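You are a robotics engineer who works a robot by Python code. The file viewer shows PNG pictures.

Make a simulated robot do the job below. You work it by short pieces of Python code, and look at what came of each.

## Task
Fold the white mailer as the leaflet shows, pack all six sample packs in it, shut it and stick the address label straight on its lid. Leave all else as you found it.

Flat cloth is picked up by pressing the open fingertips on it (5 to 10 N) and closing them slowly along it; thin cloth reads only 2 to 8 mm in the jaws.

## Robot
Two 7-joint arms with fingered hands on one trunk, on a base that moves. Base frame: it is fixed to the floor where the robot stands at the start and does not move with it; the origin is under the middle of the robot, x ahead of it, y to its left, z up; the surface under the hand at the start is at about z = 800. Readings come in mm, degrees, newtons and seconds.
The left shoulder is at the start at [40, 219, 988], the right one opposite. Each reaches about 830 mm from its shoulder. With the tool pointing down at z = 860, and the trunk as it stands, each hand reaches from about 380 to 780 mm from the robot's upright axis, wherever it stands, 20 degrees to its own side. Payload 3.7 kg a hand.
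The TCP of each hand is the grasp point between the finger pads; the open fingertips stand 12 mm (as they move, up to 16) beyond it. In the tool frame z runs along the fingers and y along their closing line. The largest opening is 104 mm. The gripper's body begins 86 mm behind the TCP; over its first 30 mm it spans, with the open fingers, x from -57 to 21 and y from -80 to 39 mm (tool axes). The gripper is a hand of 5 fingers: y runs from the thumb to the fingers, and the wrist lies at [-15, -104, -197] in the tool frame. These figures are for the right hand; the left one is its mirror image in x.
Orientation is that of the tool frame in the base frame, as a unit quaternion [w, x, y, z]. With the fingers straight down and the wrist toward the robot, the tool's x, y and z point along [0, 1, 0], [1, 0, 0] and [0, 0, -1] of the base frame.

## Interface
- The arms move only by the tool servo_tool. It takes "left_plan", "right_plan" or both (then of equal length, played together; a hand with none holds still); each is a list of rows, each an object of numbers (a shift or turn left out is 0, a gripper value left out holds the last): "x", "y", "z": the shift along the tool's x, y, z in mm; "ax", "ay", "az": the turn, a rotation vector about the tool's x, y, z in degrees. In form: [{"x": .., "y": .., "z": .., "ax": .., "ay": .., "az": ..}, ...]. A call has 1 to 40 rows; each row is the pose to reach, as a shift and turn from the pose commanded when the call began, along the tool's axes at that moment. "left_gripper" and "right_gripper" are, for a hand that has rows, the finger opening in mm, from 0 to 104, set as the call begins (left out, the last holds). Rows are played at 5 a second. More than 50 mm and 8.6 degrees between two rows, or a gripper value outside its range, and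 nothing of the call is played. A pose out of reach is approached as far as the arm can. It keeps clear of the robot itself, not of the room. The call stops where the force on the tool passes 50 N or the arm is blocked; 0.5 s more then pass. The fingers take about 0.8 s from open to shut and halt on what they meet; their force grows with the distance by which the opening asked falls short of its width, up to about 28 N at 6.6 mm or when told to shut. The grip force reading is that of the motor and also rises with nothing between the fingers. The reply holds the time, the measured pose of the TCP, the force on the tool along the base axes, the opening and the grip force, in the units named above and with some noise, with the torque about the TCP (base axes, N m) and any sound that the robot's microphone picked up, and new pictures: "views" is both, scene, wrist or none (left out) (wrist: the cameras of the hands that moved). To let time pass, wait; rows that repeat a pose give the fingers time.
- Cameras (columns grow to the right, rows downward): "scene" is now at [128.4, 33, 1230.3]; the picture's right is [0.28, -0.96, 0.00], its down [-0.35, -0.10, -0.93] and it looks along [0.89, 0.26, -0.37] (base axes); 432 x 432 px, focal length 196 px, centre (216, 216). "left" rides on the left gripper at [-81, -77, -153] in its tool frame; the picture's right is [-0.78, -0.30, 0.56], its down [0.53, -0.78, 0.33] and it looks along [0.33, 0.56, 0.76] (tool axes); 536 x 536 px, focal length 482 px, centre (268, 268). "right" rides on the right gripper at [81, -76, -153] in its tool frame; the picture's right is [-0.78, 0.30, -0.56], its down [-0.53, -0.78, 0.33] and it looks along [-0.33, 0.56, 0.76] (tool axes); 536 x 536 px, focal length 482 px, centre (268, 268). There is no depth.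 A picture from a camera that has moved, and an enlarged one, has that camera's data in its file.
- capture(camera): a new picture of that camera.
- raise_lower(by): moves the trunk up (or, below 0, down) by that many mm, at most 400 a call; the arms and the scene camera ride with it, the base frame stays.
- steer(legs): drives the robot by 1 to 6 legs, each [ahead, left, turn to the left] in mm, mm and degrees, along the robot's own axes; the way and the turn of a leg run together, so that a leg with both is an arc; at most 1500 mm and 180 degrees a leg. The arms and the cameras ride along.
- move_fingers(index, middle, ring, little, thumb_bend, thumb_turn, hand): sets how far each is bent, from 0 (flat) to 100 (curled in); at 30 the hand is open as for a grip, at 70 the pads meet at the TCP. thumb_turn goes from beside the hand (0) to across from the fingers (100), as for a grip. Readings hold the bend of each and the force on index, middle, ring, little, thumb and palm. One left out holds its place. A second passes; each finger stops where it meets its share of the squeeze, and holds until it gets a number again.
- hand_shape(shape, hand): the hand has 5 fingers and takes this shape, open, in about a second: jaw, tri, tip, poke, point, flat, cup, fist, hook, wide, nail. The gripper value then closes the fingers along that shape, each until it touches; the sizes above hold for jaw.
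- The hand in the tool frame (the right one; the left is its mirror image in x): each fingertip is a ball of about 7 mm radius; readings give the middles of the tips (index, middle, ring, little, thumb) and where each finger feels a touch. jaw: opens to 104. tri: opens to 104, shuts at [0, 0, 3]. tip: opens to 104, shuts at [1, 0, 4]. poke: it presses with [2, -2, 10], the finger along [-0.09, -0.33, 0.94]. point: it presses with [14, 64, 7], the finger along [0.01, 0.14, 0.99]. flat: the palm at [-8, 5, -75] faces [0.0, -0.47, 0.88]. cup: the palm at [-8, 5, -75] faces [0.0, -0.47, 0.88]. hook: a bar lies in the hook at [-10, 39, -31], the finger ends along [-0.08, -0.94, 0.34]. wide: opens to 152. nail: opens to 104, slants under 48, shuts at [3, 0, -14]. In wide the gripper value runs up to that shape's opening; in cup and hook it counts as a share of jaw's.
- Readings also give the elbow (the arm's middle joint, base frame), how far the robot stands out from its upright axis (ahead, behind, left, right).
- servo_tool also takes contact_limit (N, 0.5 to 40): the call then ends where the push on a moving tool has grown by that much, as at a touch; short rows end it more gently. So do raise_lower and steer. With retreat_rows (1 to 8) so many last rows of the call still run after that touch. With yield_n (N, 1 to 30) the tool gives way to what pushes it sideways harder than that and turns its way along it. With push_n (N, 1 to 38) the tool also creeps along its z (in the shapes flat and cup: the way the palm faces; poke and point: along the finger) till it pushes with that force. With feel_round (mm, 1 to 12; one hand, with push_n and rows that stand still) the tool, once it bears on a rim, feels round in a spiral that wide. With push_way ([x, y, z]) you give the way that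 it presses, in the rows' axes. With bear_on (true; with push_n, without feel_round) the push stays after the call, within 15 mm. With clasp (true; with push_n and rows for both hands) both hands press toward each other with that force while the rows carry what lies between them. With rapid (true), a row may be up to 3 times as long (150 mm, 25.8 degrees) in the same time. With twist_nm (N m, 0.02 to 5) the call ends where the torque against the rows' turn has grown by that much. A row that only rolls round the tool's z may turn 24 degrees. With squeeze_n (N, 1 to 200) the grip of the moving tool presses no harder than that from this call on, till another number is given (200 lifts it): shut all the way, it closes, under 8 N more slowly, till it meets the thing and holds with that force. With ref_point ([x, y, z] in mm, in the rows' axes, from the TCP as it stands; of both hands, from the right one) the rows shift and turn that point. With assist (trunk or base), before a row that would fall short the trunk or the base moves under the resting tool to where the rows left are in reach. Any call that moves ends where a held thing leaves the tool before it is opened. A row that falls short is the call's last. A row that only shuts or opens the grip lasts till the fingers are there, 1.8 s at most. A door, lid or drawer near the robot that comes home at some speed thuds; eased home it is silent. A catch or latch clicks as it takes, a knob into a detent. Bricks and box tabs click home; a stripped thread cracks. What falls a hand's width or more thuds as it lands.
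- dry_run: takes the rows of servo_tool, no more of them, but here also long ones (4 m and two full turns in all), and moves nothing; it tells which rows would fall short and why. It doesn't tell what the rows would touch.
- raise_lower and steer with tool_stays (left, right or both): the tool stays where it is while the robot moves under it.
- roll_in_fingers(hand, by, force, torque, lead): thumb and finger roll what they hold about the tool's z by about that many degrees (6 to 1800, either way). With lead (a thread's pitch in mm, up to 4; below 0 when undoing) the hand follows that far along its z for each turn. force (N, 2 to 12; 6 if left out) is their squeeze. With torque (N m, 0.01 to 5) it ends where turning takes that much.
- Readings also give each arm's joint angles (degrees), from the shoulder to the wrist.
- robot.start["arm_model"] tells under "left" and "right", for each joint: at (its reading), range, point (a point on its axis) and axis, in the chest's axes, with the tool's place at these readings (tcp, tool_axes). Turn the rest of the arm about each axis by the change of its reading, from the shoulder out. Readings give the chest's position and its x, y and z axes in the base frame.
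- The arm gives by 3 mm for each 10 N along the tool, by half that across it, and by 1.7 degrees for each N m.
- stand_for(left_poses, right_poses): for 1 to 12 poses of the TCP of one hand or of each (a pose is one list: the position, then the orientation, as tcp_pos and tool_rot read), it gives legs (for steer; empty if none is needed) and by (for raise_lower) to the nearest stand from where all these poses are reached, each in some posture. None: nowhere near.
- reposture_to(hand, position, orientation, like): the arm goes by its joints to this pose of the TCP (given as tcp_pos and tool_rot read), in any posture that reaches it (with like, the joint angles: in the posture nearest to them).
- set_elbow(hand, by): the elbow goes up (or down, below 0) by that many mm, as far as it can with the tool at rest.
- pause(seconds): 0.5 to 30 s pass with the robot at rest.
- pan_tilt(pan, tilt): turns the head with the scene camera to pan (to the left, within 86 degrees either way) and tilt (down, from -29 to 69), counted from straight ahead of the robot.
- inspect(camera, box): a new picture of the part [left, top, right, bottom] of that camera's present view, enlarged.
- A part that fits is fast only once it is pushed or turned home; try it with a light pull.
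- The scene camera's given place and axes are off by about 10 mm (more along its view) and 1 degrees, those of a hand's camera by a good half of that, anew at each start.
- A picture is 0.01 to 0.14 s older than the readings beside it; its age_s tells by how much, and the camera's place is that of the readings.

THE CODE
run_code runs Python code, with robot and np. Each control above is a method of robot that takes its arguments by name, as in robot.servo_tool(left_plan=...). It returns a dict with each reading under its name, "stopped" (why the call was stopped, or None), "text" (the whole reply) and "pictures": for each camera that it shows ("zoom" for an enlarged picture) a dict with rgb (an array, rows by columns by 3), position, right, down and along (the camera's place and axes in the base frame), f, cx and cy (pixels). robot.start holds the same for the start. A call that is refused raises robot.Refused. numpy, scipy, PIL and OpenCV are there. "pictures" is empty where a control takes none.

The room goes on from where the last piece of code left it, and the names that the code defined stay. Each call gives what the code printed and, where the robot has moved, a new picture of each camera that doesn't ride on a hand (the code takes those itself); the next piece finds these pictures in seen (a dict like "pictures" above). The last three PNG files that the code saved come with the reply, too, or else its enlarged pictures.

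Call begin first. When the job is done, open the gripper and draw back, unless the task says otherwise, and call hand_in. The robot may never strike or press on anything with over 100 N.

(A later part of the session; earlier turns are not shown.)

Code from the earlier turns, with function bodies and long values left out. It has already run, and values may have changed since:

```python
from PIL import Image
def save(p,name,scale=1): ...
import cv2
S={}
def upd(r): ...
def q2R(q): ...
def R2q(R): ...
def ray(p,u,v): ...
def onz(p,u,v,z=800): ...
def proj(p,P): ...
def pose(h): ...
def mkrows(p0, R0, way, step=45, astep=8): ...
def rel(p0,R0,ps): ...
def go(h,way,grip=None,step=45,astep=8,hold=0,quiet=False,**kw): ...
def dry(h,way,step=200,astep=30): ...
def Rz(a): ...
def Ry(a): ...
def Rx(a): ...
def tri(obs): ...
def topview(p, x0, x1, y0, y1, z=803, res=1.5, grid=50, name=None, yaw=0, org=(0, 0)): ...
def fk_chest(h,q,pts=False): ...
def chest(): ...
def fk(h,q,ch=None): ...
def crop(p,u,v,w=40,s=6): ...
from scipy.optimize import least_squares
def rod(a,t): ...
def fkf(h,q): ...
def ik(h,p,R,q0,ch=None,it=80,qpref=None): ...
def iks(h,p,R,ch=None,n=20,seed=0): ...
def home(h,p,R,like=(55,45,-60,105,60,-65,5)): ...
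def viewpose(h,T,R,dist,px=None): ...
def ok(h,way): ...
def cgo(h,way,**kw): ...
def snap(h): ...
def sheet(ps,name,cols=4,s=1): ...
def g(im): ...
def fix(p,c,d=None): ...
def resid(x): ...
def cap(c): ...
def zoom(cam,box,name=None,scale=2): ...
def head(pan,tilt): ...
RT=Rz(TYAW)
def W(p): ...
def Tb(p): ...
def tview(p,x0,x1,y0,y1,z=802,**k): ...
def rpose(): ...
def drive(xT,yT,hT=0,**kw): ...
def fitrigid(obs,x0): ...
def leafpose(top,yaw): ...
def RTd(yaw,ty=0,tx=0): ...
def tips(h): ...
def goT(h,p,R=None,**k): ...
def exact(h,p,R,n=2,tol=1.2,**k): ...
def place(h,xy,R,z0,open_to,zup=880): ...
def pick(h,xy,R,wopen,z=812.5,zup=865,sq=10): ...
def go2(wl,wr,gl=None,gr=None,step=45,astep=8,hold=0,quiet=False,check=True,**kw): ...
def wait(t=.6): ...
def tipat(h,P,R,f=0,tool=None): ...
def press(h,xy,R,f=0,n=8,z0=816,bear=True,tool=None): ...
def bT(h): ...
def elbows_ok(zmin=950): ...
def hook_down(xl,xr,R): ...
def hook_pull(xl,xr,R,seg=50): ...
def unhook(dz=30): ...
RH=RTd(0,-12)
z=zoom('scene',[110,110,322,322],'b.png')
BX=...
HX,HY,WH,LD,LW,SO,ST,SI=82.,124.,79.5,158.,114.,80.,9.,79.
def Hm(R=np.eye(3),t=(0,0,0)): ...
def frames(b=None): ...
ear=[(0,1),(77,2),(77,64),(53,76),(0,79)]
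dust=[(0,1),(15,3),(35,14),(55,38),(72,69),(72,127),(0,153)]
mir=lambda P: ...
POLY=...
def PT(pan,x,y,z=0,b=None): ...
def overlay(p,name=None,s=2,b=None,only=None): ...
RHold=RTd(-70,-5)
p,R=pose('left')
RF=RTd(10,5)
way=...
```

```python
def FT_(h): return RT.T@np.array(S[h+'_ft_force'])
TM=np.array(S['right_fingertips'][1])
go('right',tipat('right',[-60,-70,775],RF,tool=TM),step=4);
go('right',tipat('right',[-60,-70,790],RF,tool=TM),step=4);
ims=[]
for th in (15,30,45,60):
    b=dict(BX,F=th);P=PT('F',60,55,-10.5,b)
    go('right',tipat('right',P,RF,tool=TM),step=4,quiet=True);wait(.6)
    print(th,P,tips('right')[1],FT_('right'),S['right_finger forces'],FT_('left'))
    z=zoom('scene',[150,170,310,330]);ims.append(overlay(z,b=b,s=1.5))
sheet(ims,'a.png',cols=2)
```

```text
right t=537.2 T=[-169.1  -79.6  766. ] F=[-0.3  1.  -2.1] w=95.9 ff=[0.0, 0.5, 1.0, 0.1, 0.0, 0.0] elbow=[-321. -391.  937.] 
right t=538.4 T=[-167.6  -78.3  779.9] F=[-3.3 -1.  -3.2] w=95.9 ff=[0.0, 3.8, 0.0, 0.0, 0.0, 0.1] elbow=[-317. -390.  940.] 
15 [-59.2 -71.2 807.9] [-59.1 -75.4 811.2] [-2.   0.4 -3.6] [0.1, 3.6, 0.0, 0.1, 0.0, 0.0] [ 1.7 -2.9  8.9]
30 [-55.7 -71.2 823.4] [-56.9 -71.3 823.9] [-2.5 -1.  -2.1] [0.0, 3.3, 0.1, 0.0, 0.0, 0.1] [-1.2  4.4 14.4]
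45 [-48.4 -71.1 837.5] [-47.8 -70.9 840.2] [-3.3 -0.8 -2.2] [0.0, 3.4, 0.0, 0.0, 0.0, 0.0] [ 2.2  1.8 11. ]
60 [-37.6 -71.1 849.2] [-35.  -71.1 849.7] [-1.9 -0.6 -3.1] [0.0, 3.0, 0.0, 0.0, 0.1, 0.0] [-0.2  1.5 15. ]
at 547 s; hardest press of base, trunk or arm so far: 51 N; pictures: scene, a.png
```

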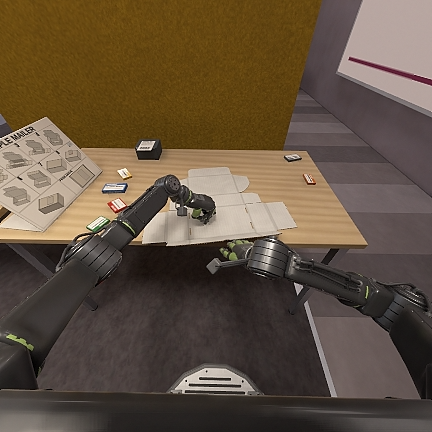

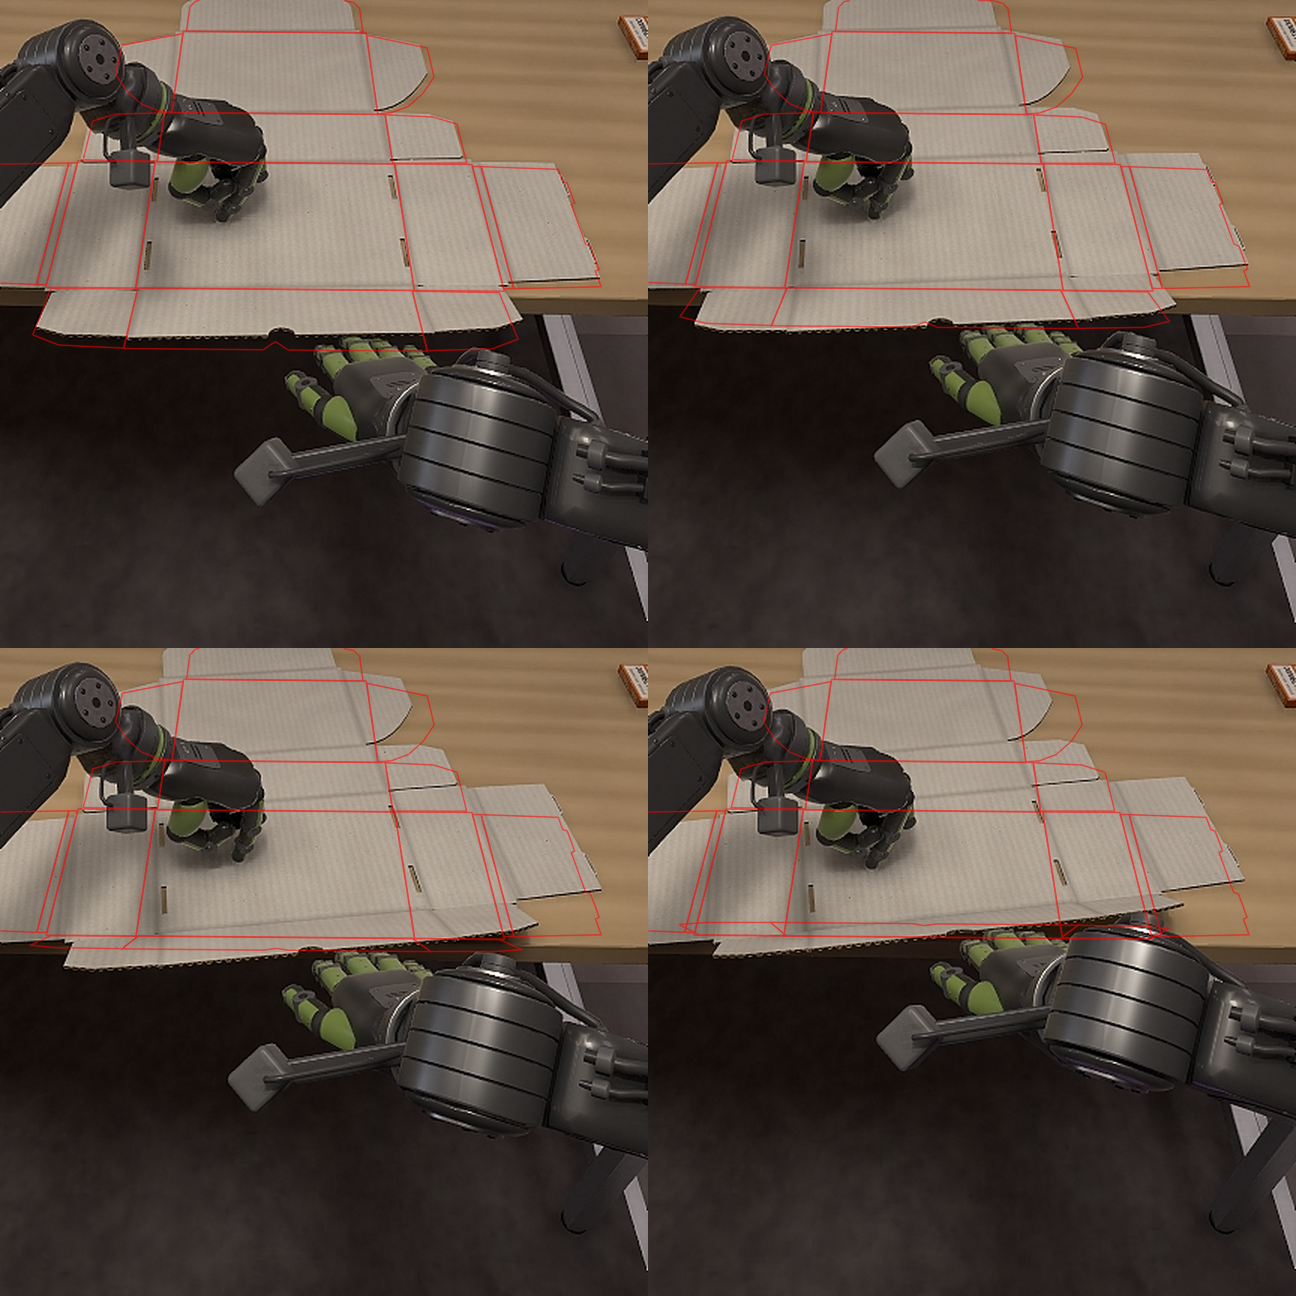

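```python
go('right',tipat('right',[-100,-70,825],RF,tool=TM),step=8)
wait(1)
z=zoom('scene',[130,150,320,340],'a.png');Z1=z
pr=cap('right');save(pr,'b.png',1.5)
```

```text
right t=550.2 T=[-209.2  -78.2  817.2] F=[ 0.2 -0.4  0.1] w=95.9 ff=[0.0, 0.0, 0.1, 0.1, 0.1, 0.0] elbow=[-312. -389.  941.]
at 551 s; hardest press of base, trunk or arm so far: 51 N; pictures: scene, a.png, b.png
```

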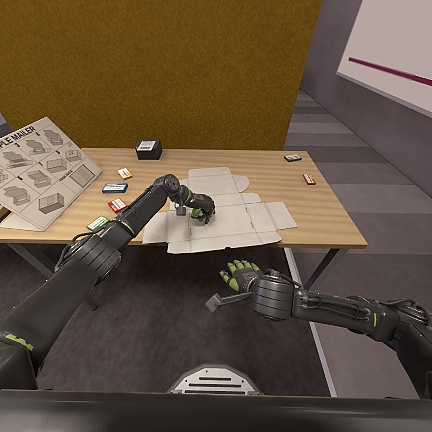

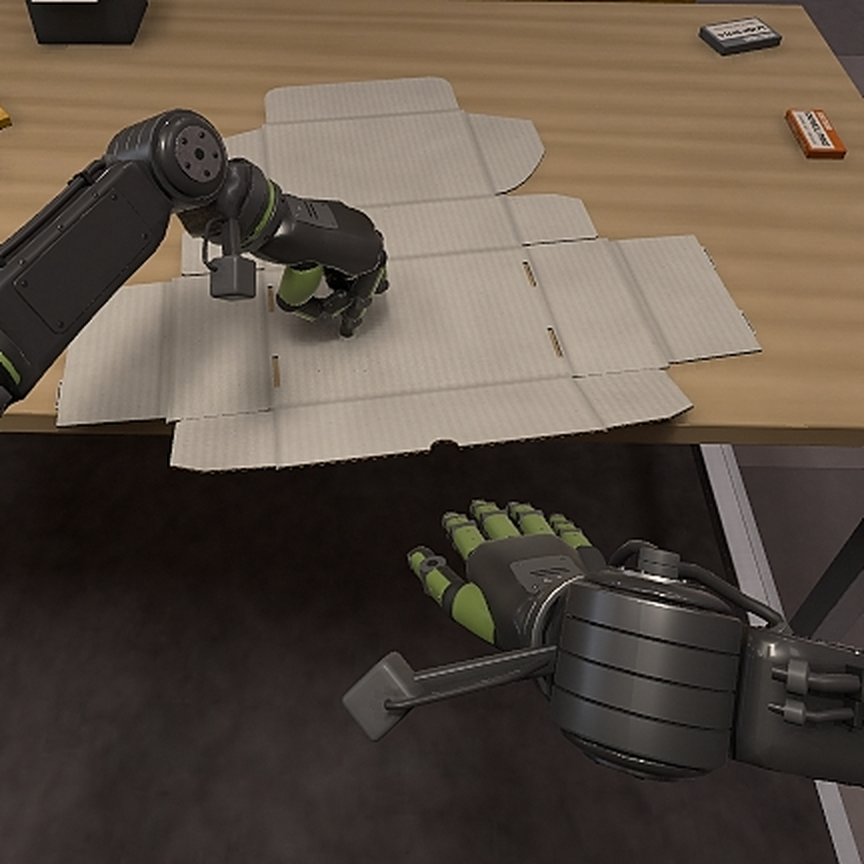

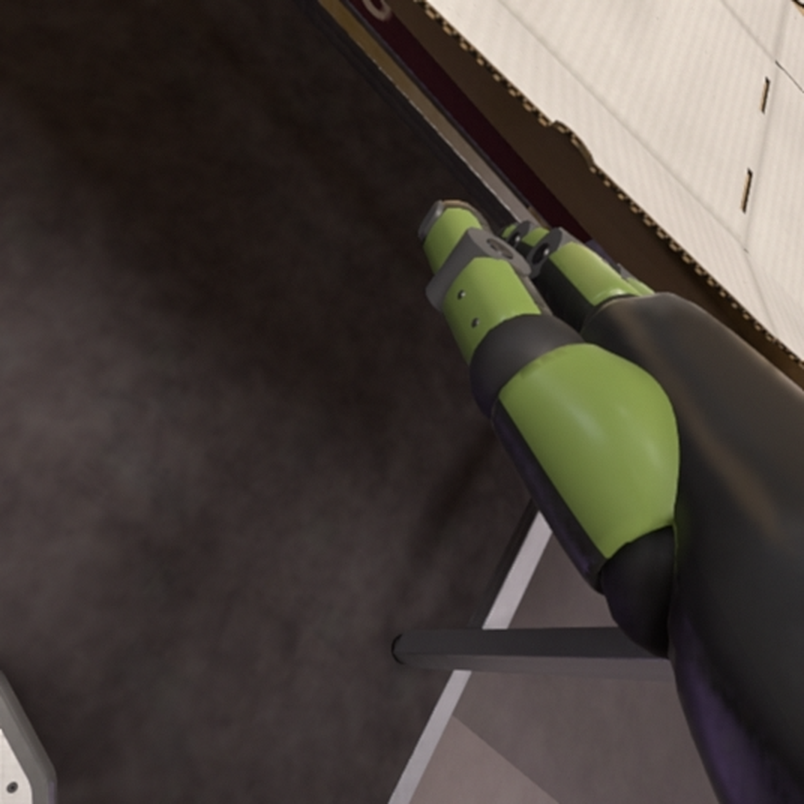

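```python
def fitbox(obs,keys,b=None,s=2,setit=True,prior=.02):
    # obs: (pic,panel,x,y,u,v) with u,v in a picture shown at scale s
    b=dict(b or BX);x0=np.array([b[k] for k in keys],float)
    def f(x):
        bb=dict(b,**dict(zip(keys,x)));F=frames(bb);r=[]
        for o in obs:
            p,pan,px,py,u,v=o[:6];sc=o[6] if len(o)>6 else s
            X=W((F[pan]@np.array([px,py,0,1.]))[:3]);d=(X-p['position'])@p['along']
            r+=list((proj(p,X)-np.array([u,v])/sc)*d/p['f'])
        return np.r_[r,(x-x0)*prior]
    so=least_squares(f,x0);bb=dict(b,**{k:round(float(v),1) for k,v in zip(keys,so.x)})
    print({k:bb[k] for k in keys},'res mm',np.linalg.norm(so.fun[:-len(keys)].reshape(-1,2),axis=1))
    if setit: BX.update(bb)
    return bb
fitbox([(Z1,'base',-82,124,273,408),(Z1,'base',-82,-124,571,377),(Z1,'base',82,-124,523,247),(Z1,'iR',79,-76,762,350),(Z1,'iL',79,76,56,425),(Z1,'F',79.5,-122,278,467),(Z1,'F',79.5,122,608,429),(Z1,'eFL',77,64,170,464),(Z1,'eFR',77,-64,693,408)],['x','y','yaw','F','eFL','eFR'])
overlay(Z1,'a.png');overlay(pr,'b.png',1.5)
```

```text
{'x': 106.3, 'y': -22.6, 'yaw': 9.1, 'F': 19.8, 'eFL': 1.7, 'eFR': -0.8} res mm [0.8 2.  1.6 0.  1.  0.6 2.4 0.3 0.6]
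at 551 s; hardest press of base, trunk or arm so far: 51 N; pictures: a.png, b.png
```

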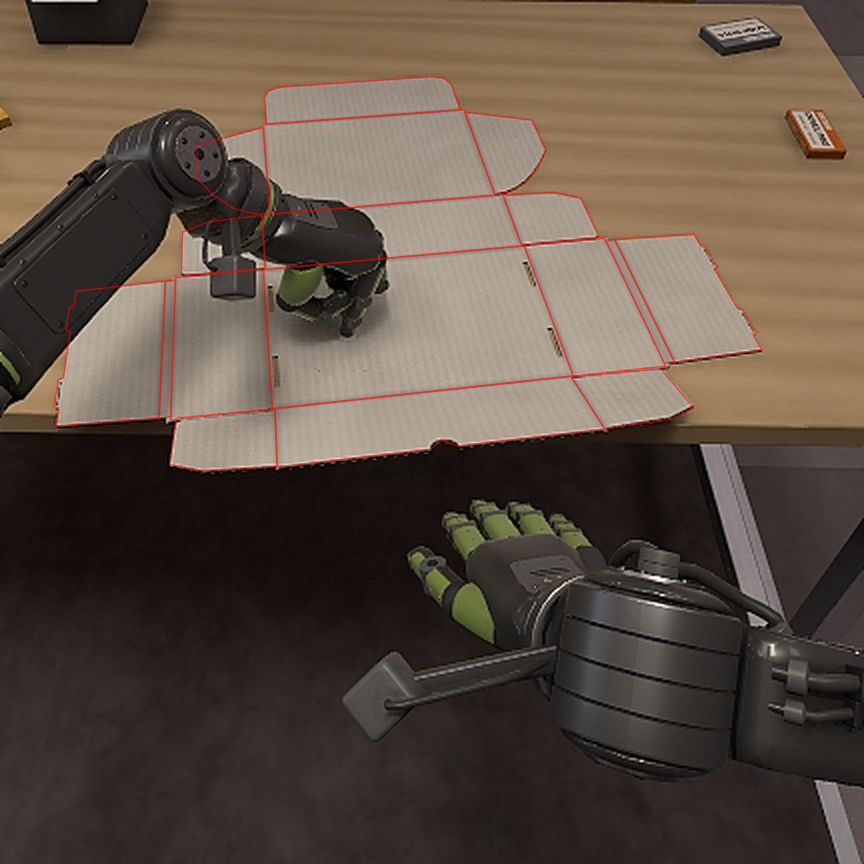

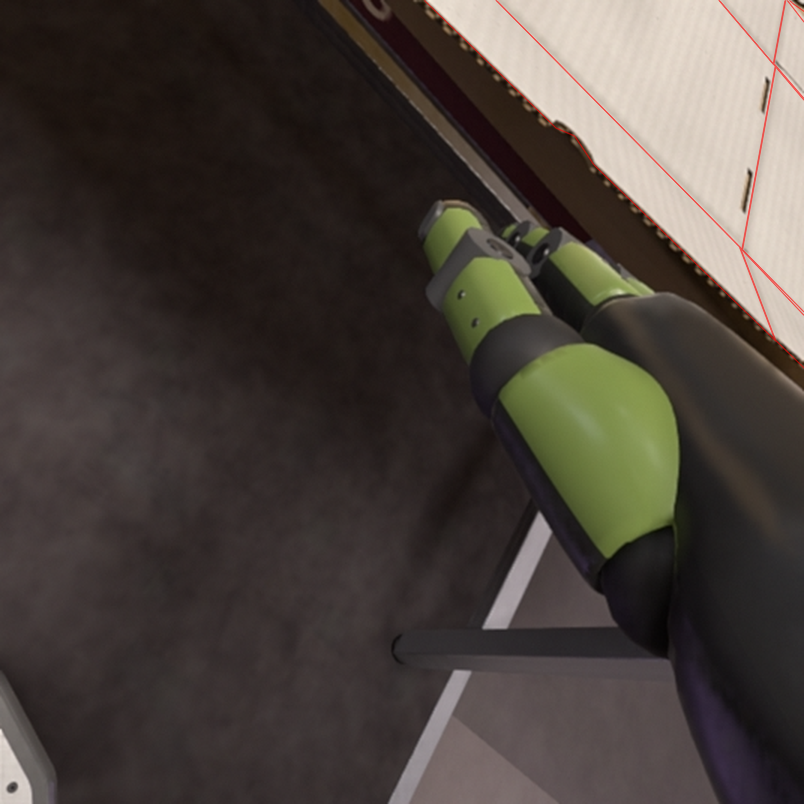

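```python
def RB(yaw,ty=0,tx=0): return RTd(BX['yaw']+yaw,ty,tx)
def PB(x,y,z=0): return PT('base',x,y,z)
def hold(h,xb,yb,yaw,n=18,w=100,ty=0,z0=860):
    R=RB(yaw,ty);P=PB(xb,yb)
    cgo(h,(W([P[0],P[1],z0]),R),grip=w,quiet=True);elbows_ok(960)
    go(h,(W([P[0],P[1],820]),R),step=10,quiet=True,contact_limit=4)
    go(h,(W([P[0],P[1],803]),R),step=1.2,contact_limit=2,quiet=True)
    go(h,pose(h),hold=7,push_n=n,push_way=[float(x) for x in R.T@np.array([0,0,-1.])],bear_on=True)
def up(h,dz=30,step=10,**k):
    p,R=pose(h);return go(h,(p+[0,0,dz],R),step=step,quiet=True,**k)
up('left',50);upd(robot.hand_shape(shape='jaw',hand='left'));wait(.6)
drive(-490,-15)
hold('left',0,10,-78)
print(tips('left'))
RF=RB(5,-4)
def wallpt(pan,ang,r,y,off=10.5): return PT(pan,r,y,-off,dict(BX,**{pan:ang}))
cgo('right',[tipat('right',wallpt('F',0,105,5),RF,tool=TM),tipat('right',wallpt('F',10,62,5),RF,tool=TM)],step=10)
z=zoom('scene',[130,150,320,340]);overlay(z,'a.png')
```

```text
robot T [-492.8  -16.5] -0.2 None [686.0, 349.0, 356.0, 446.0]
elbow raised right [50.7, -318.5, 1004.8]
left t=565.9 T=[106.4 -15.3 813.3] F=[-4.2  3.6 18.8] w=98.7 ff=[0.0, 15.3, 0.1, 0.0, 3.5, 0.0] elbow=[-177.  238.  998.] 
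[[121.8 -70.7 811.9]
 [136.2 -63.6 811.4]
 [152.9 -59.3 815.1]
 [166.3 -51.6 833.9]
 [ 85.7  39.2 809.3]]
right t=568.6 T=[-141.4  -63.9  778.1] F=[-0.8 -0.5 -0.4] w=95.9 ff=[0.1, 0.1, 0.1, 0.1, 0.0, 0.0] elbow=[-236. -401.  987.]
at 569 s; hardest press of base, trunk or arm so far: 51 N; pictures: scene, a.png
```

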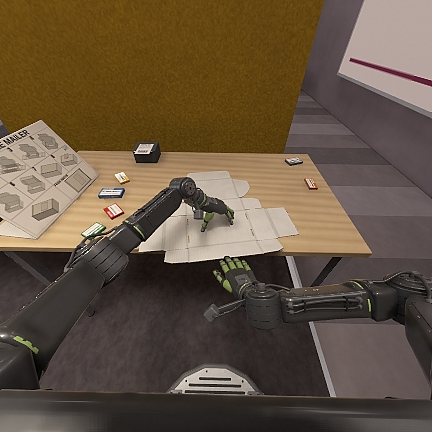

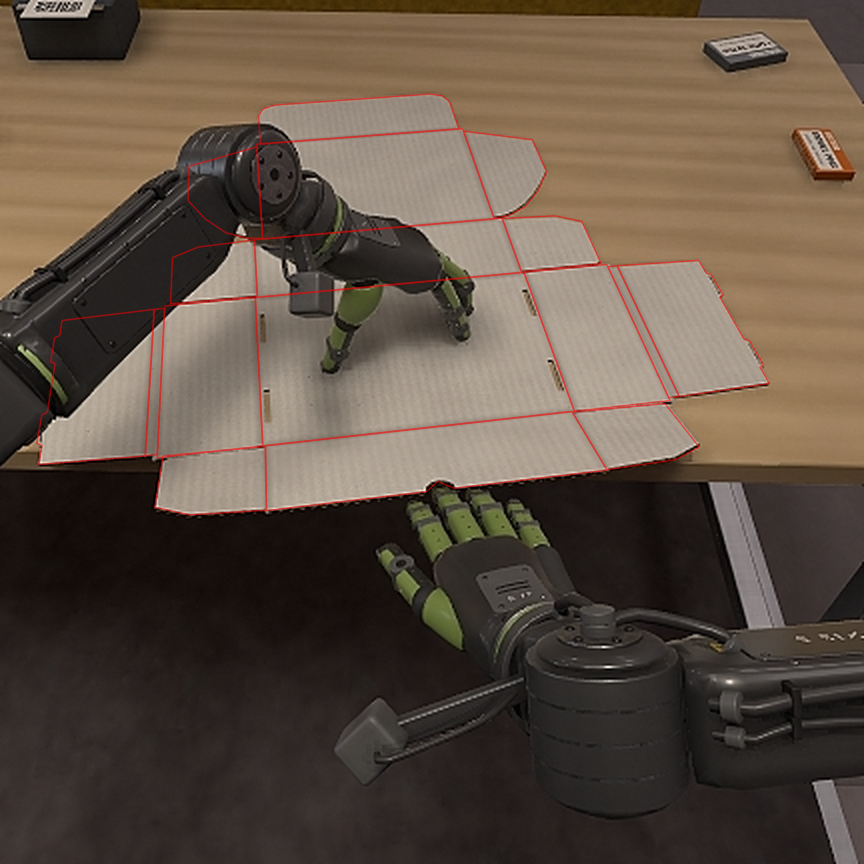

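```python
ims=[]
last=10
for th in (40,65,90,112):
    way=[tipat('right',wallpt('F',a,57,12),RF,tool=TM) for a in np.arange(last+5,th+1e-3,5).tolist()+[th]];last=th
    go('right',way,step=6,quiet=True);wait(.6)
    print(th,wallpt('F',th,57,12),tips('right')[1],FT_('right'),S['right_finger forces'],FT_('left'),S['left_finger forces'])
    z=zoom('scene',[150,170,310,330]);ims.append(overlay(z,b=dict(BX,F=th),s=1.5))
sheet(ims,'a.png',cols=2)
```

```text
40 [-22.5 -55.4 831.1] [-22.5 -57.5 828.2] [-1.1  0.8 -2.5] [0.0, 3.1, 0.0, 0.0, 0.0, 0.1] [-2.9  3.9 17.1] [0.0, 14.1, 0.0, 0.0, 3.2, 0.0]
65 [ -6.  -52.7 849.7] [ -5.8 -54.5 848.2] [-1.9 -1.5 -4.2] [0.0, 5.1, 0.0, 0.0, 0.1, 0.1] [ 0.1  2.1 17.1] [0.1, 12.5, 0.0, 0.0, 5.7, 0.0]
90 [ 16.9 -49.1 859.5] [ 20.  -49.6 867.1] [-2.5 -0.   1.1] [0.1, 2.7, 0.1, 0.1, 0.0, 0.1] [-1.3  2.  18.5] [0.0, 12.8, 0.1, 0.0, 5.4, 0.0]
112 [ 38.7 -45.6 859.3] [ 40.4 -47.  863.2] [-3.9 -1.  -0.2] [0.1, 3.4, 0.0, 0.1, 0.0, 0.0] [-0.7  1.3 17.6] [0.0, 12.3, 0.1, 0.0, 5.3, 0.0]
at 581 s; hardest press of base, trunk or arm so far: 51 N; pictures: scene, a.png
```

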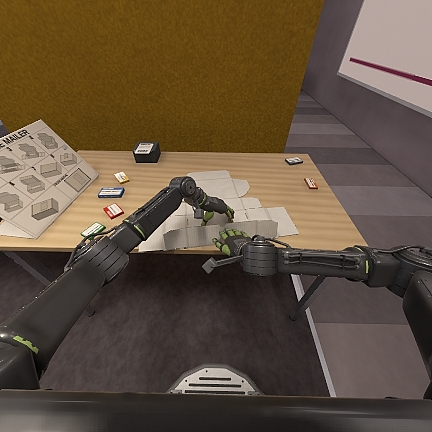

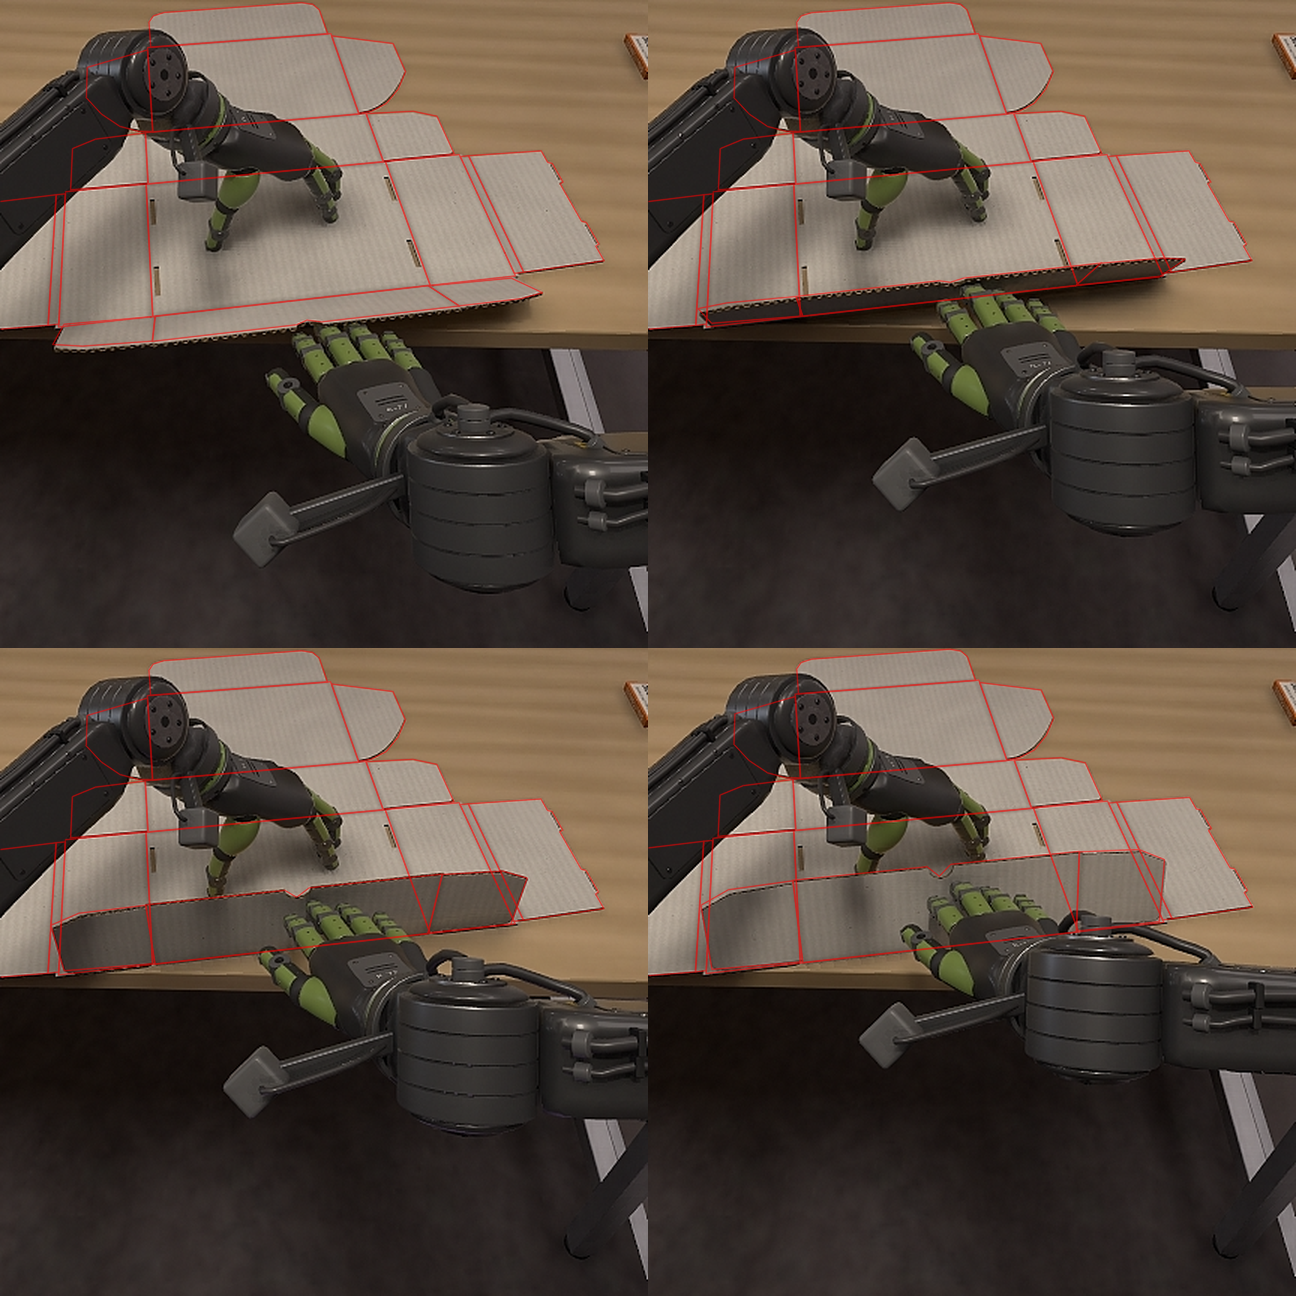

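```python
go('right',[tipat('right',wallpt('F',a,57,12),RF,tool=TM) for a in (100,85,70,50)],step=8,quiet=True);wait(1.5)
Z1=zoom('scene',[150,170,310,330]);overlay(Z1,'a.png',b=dict(BX,F=90))
pl=cap('left');pr=cap('right');sheet([overlay(pl,b=dict(BX,F=90),s=1.4),overlay(pr,b=dict(BX,F=90),s=1.4)],'b.png')
```

```text
at 589 s; hardest press of base, trunk or arm so far: 51 N; pictures: scene, a.png, b.png
```

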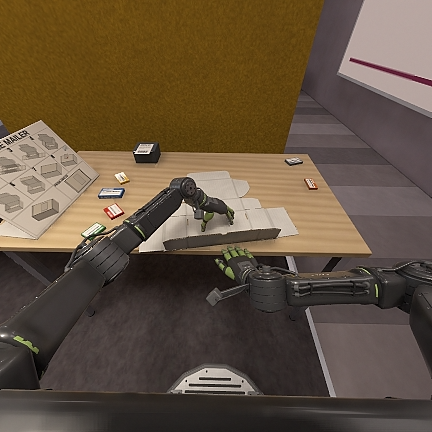

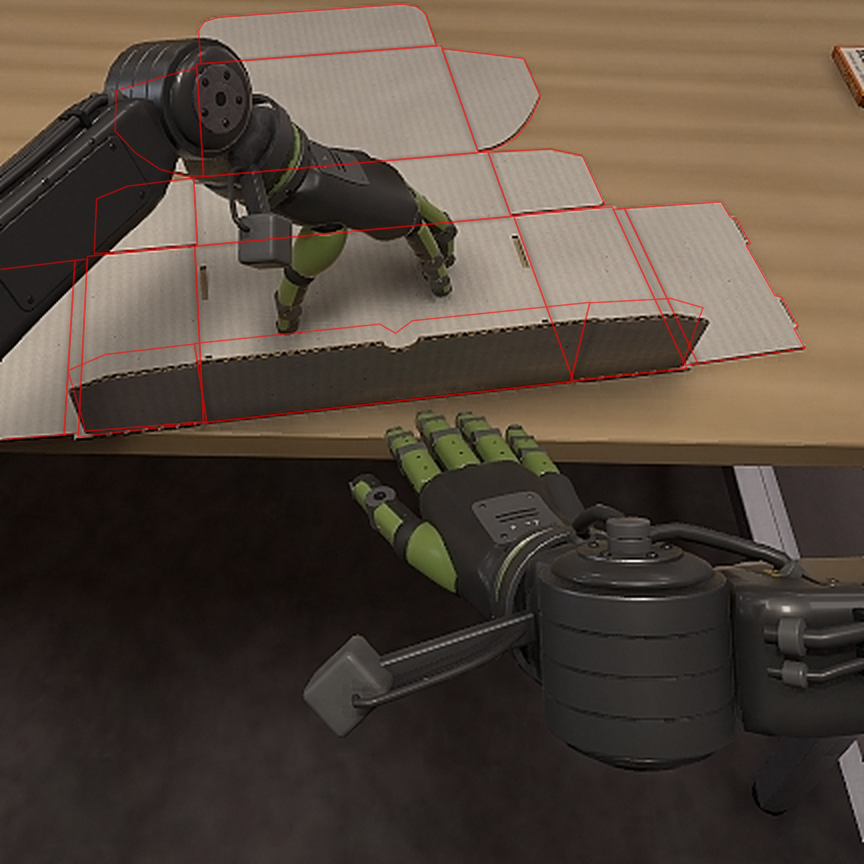

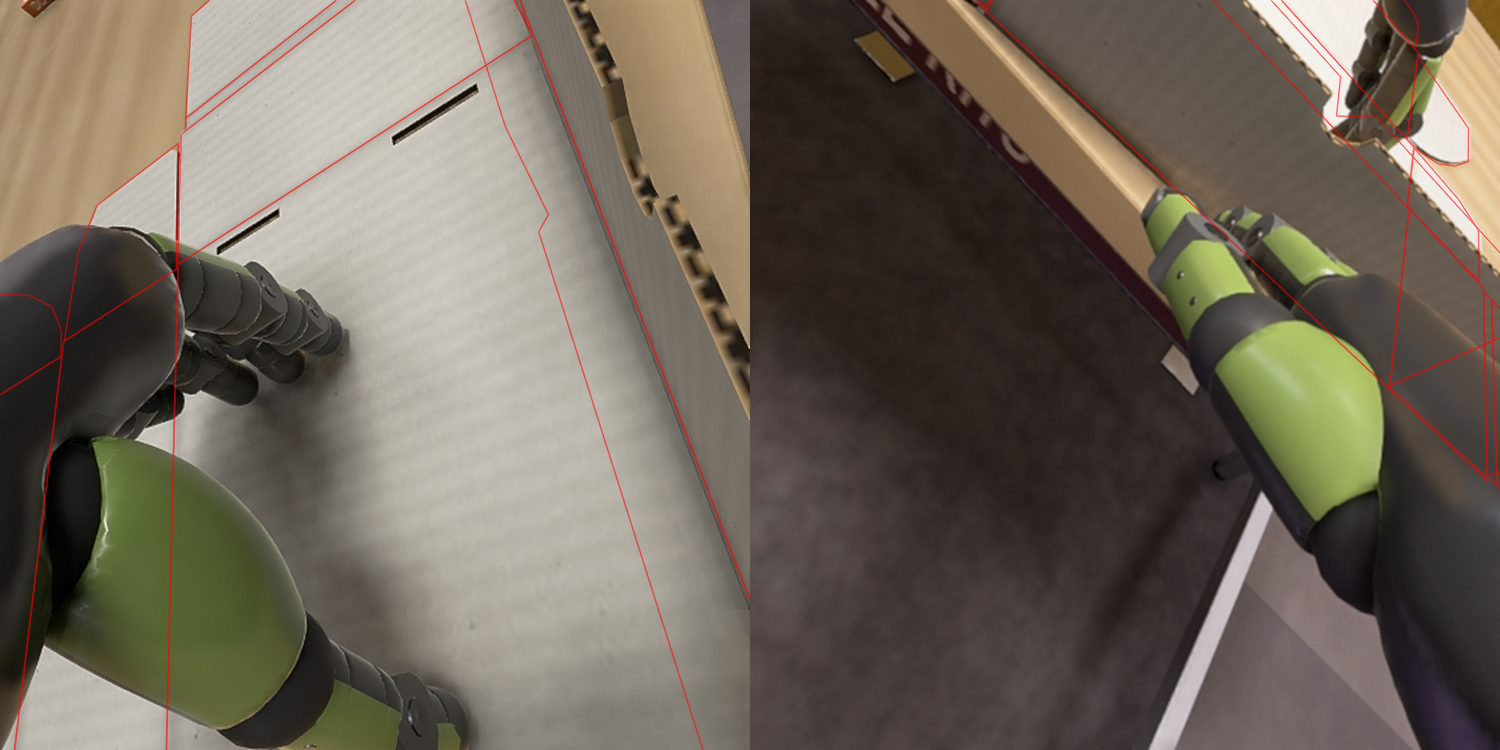

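```python
fitbox([(Z1,'F',79.5,-122,202,361),(Z1,'F',79.5,122,592,319),(Z1,'eFL',77,64,69,389),(Z1,'eFR',77,-64,709,321),(pl,'F',79.5,-10,655,205,1.4),(pl,'F',79.5,10,603,85,1.4)],['F'])
up('left',12);hold('left',24,10,-80,ty=-1.5,z0=826)
def arc(h,pan,a0,a1,r,y,R,tool,step=6,off=10.5,da=5,**k):
    n=max(1,int(abs(a1-a0)/da));return go(h,[tipat(h,wallpt(pan,a,r,y,off),R,tool=tool) for a in np.linspace(a0,a1,n+1)[1:]],step=step,quiet=True,**k)
arc('right','F',50,127,57,12,RF,TM);wait(2)
print(tips('right')[1],wallpt('F',127,57,12),FT_('right'),S['right_finger forces'])
z=zoom('scene',[150,170,310,330]);a=overlay(z,b=dict(BX,F=127),s=1.7)
arc('right','F',127,65,57,12,RF,TM,step=10,da=10);wait(1.5)
Z1=zoom('scene',[150,170,310,330]);sheet([a,overlay(Z1,b=dict(BX,F=90),s=1.7)],'a.png')
pl=cap('left');pr=cap('right');sheet([overlay(pl,b=dict(BX,F=90),s=1.4),overlay(pr,b=dict(BX,F=90),s=1.4)],'b.png')
```

```text
{'F': 80.1} res mm [3.9 2.6 2.2 0.5 2.7 1. ]
left t=597.6 T=[127.7 -10.7 812.3] F=[-4.5  4.2 18.4] w=92.6 ff=[0.0, 7.8, 0.0, 0.0, 10.8, 0.0] elbow=[-164.  213. 1017.] 
[ 51.9 -45.6 856.2] [ 52.8 -43.3 854.3] [-1.5 -0.1  2.7] [0.0, 2.5, 0.0, 0.0, 0.0, 0.1]
at 611 s; hardest press of base, trunk or arm so far: 51 N; pictures: scene, a.png, b.png
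```

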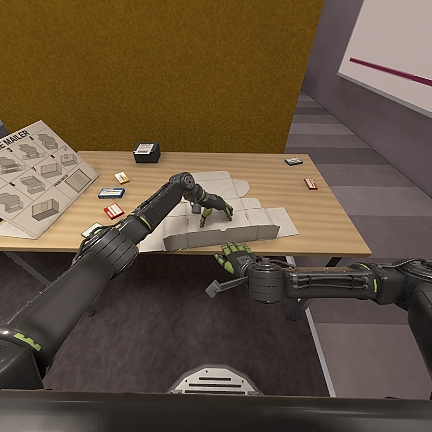

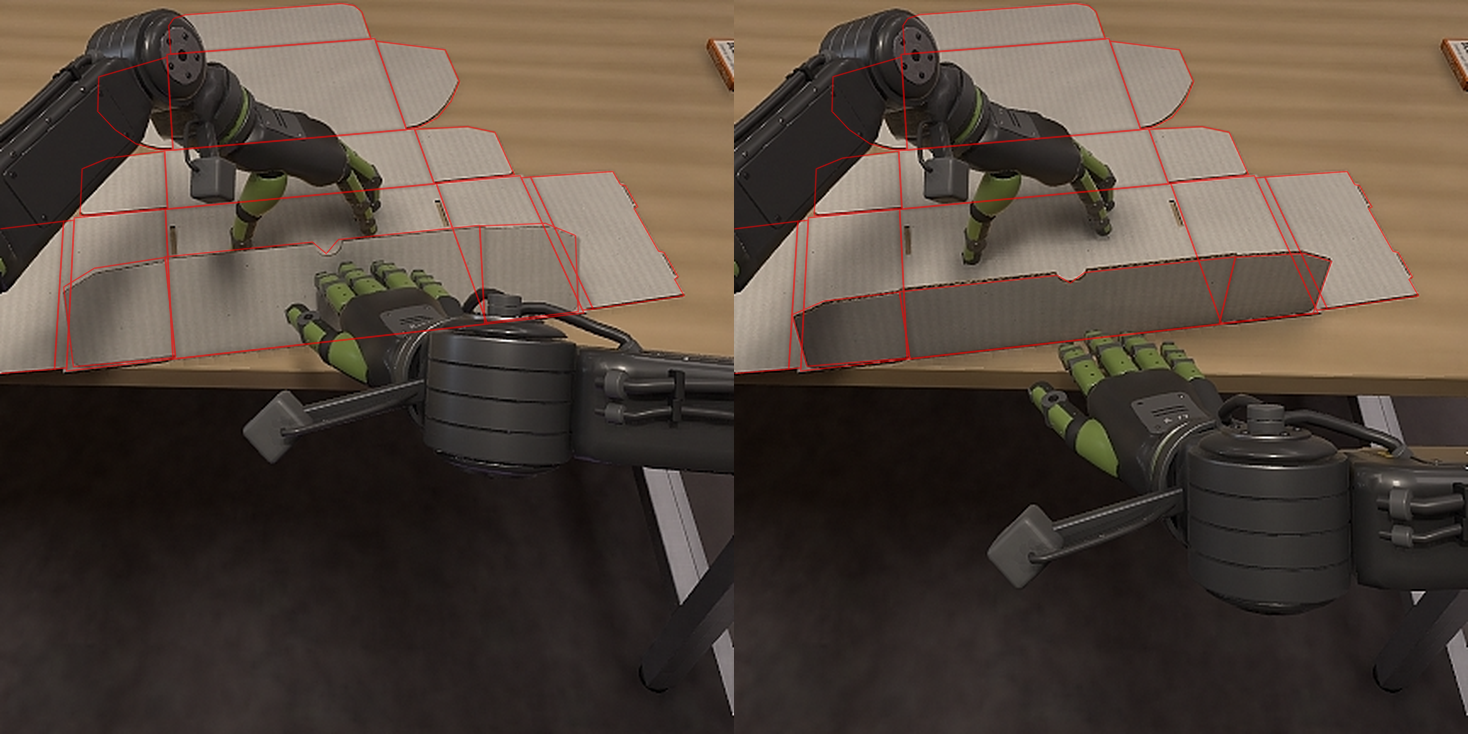

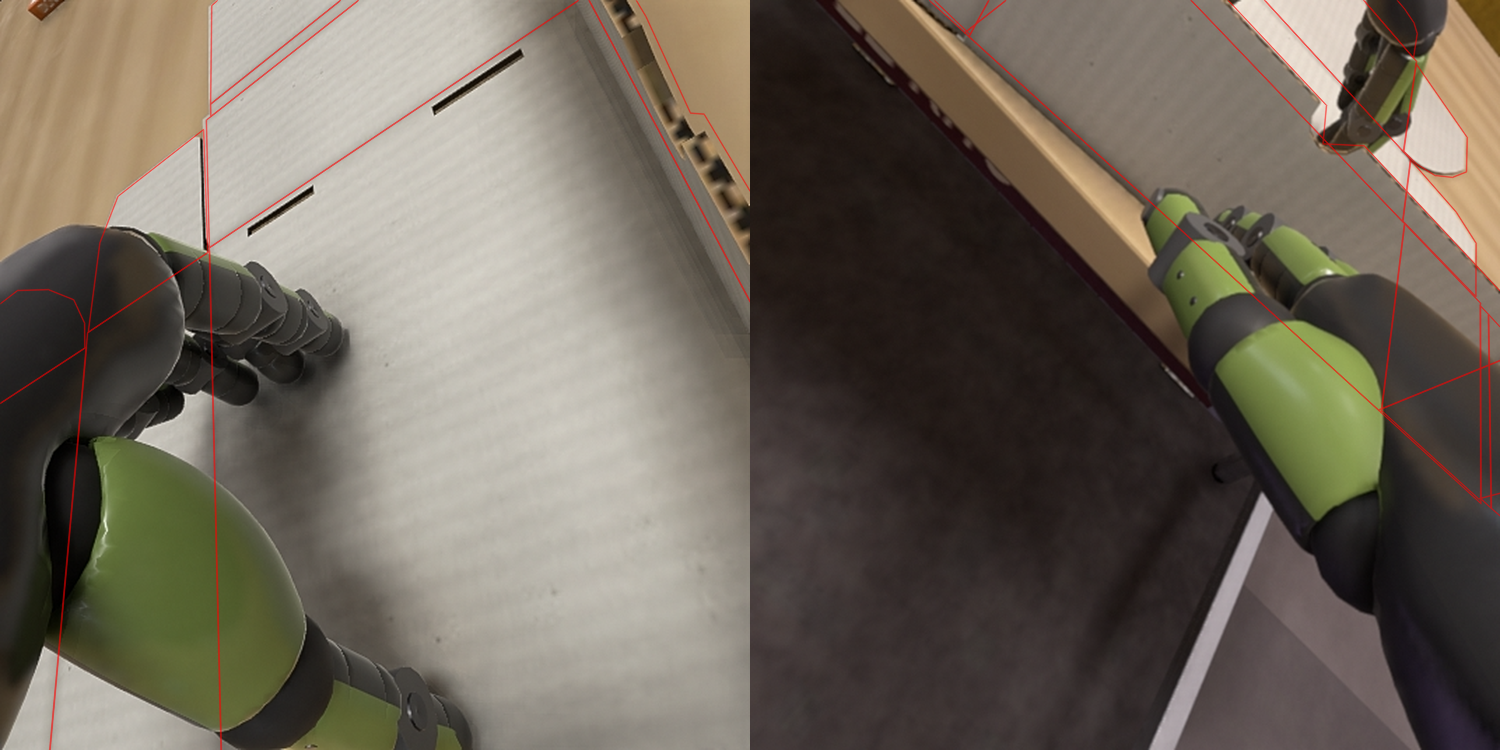

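```python
BX['F']=91
up('left',40);cgo('left',(W([60,260,1020]),RTd(-50)),quiet=True)
cgo('right',tipat('right',[-40,-80,960],RF,tool=TM),quiet=True)
upd(robot.hand_shape(shape='jaw',hand='right'))
drive(-420,-60)
def pinchpose(pan,r,y,yaw): return (W(PT(pan,r,y,-1.5)),RB(yaw))
Pp,Rp=pinchpose('F',45,25,0)
cgo('right',(Pp+[0,0,70],Rp),grip=45,quiet=True);exact('right',Pp+[0,0,70],Rp)
head(0,50);z=zoom('scene',[120,110,340,330]);overlay(z,'a.png')
overlay(cap('right'),'b.png',1.5)
```

```text
NO: right hand would fall short: row 1 (row 1: joint 4 at its end (1 is at the shoulder); short by 10.0 mm and 0.0 degrees; the last pose is in reach with the trunk moved by 50.0 mm; with assist the robot looks for a place from which the rows are in reach)
Traceback (most recent call last):
  File "code63", line 4, in <module>
    cgo('right',tipat('right',[-40,-80,960],RF,tool=TM),quiet=True)
    ~~~^^^^^^^^^^^^^^^^^^^^^^^^^^^^^^^^^^^^^^^^^^^^^^^^^^^^^^^^^^^^
  File "code15", line 17, in cgo
    raise RuntimeError('not reachable')
RuntimeError: not reachable
at 617 s; hardest press of base, trunk or arm so far: 51 N; pictures: scene
```

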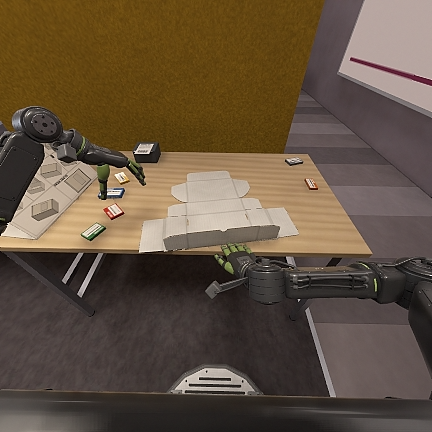

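```python
cgo('right',[tipat('right',[-15,-55,910],RF,tool=TM),tipat('right',[90,-60,970],RF,tool=TM)],quiet=True)
upd(robot.hand_shape(shape='jaw',hand='right'))
upd(robot.raise_lower(by=30))
drive(-440,-60)
def pinchpose(pan,r,y,yaw): return (W(PT(pan,r,y,-1.5)),RB(yaw))
Pp,Rp=pinchpose('F',45,25,0)
cgo('right',(Pp+[0,0,70],Rp),grip=45,quiet=True);exact('right',Pp+[0,0,70],Rp)
head(0,50);z=zoom('scene',[120,110,340,330]);overlay(z,'a.png')
overlay(cap('right'),'b.png',1.5);print(bT('right'),S['right_joint angles'],S['chest position'])
```

```text
robot T [-437.1  -60.2] 0.1 None [629.0, 327.0, 519.0, 453.0]
right t=628.2 T=[ 28.  -60.6 917.9] F=[-0.1 -0.7 -0.8] w=46.0 ff=[0.0, 0.0, 0.1, 0.0, 0.1, 0.0] elbow=[-117. -382. 1084.]  [69.7, 22.4, -80.7, 110.8, 36.9, -88.1, 75.3] [-122.9, 43.7, 1184.2]
at 628 s; hardest press of base, trunk or arm so far: 51 N; pictures: scene, a.png, b.png
```

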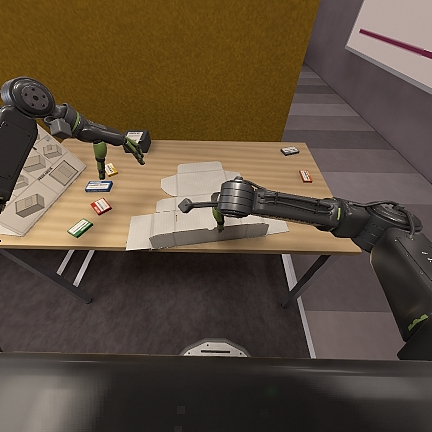

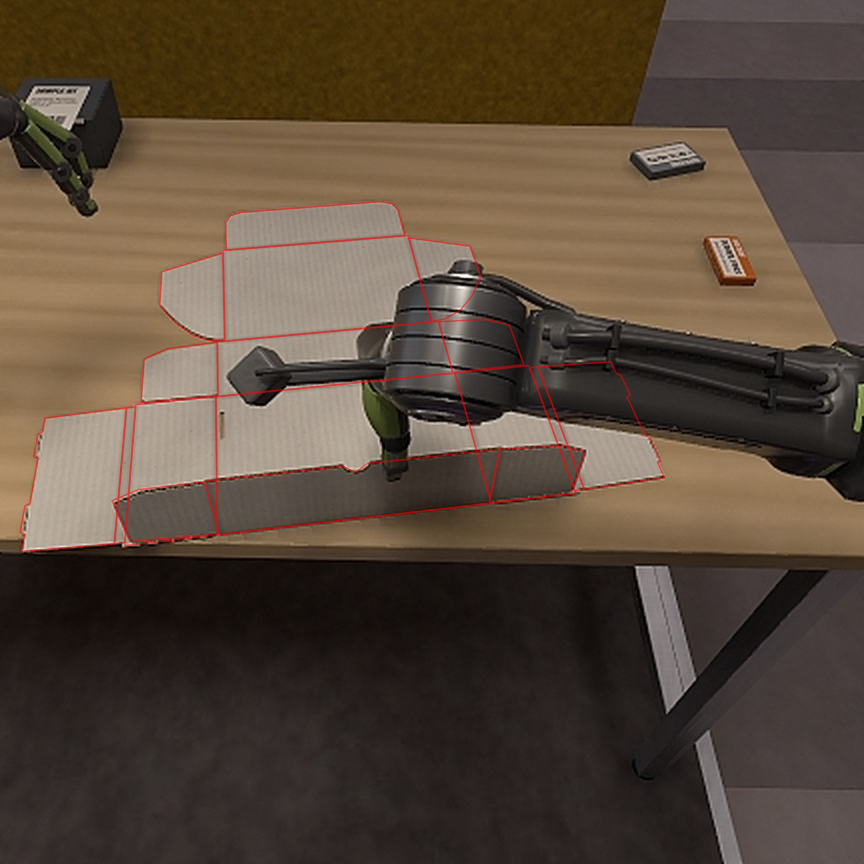

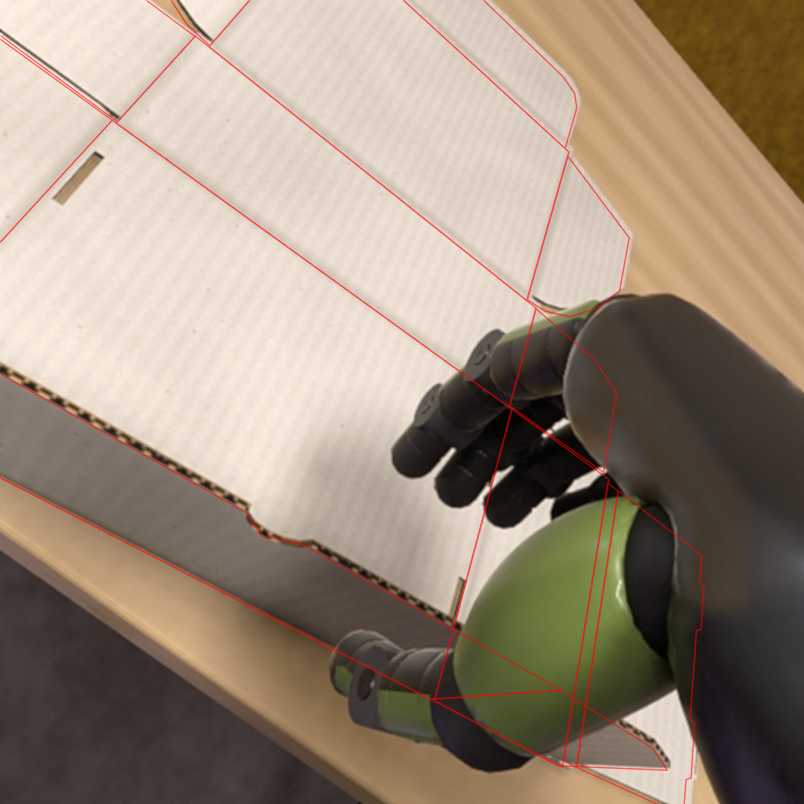

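```python
def pinchpose(pan,r,y,yaw): return (W(PT(pan,r,y,1.)),RB(yaw))
Pp,Rp=pinchpose('F',45,25,0)
go('right',(Pp,Rp),step=10,contact_limit=4);exact('right',Pp,Rp)
go('right',(Pp,Rp),grip=0,hold=8,squeeze_n=22);wait(.6);print(bT('right'))
def carry(h,x,y,yaw,dz=4,step=6,astep=2.5,n=6,**k):
    # move the held box base frame to (x,y,yaw) along a straight line of its centre
    p,R=pose(h);pt=Tb(p);c0=np.array([BX['x'],BX['y'],0]);way=[]
    for i in range(1,n+1):
        c=c0+(np.array([x,y,0])-c0)*i/n;a=(yaw-BX['yaw'])*i/n
        way.append((W(c+Rz(a)@(pt-c0)+[0,0,dz]),Rz(a)@R))
    r=cgo(h,way,step=step,astep=astep,**k)
    if not r['stopped']: BX.update(x=x,y=y,yaw=yaw)
    return r
carry('right',115,-75,50)
z=zoom('scene',[120,110,340,330]);overlay(z,'a.png')
```

```text
right t=631.4 T=[ 31.2 -60.6 849.7] F=[ 0.2 -0.4  0.6] w=46.0 ff=[0.0, 0.0, 0.1, 0.0, 0.0, 0.0] elbow=[-127. -382. 1055.] 
right t=634.2 T=[ 33.  -59.9 847.4] F=[ 0.1 -0.1  0.8] w=0.1 ff=[2.2, 2.8, 1.5, 0.2, 6.9, 0.0] elbow=[-129. -383. 1052.] 
right t=634.8 T=[ 33.1 -59.8 847.4] F=[0.4 0.5 0.4] w=0.0 ff=[10.5, 7.8, 2.5, 0.5, 21.1, 0.1] elbow=[-131. -383. 1050.] 
right t=639.3 T=[  80.2 -152.3  851.1] F=[ 0.1  0.4 -1.2] w=0.0 ff=[14.4, 7.4, 1.2, 0.0, 23.1, 0.0] elbow=[-157. -470. 1109.]
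at 639 s; hardest press of base, trunk or arm so far: 51 N; pictures: scene, a.png
```

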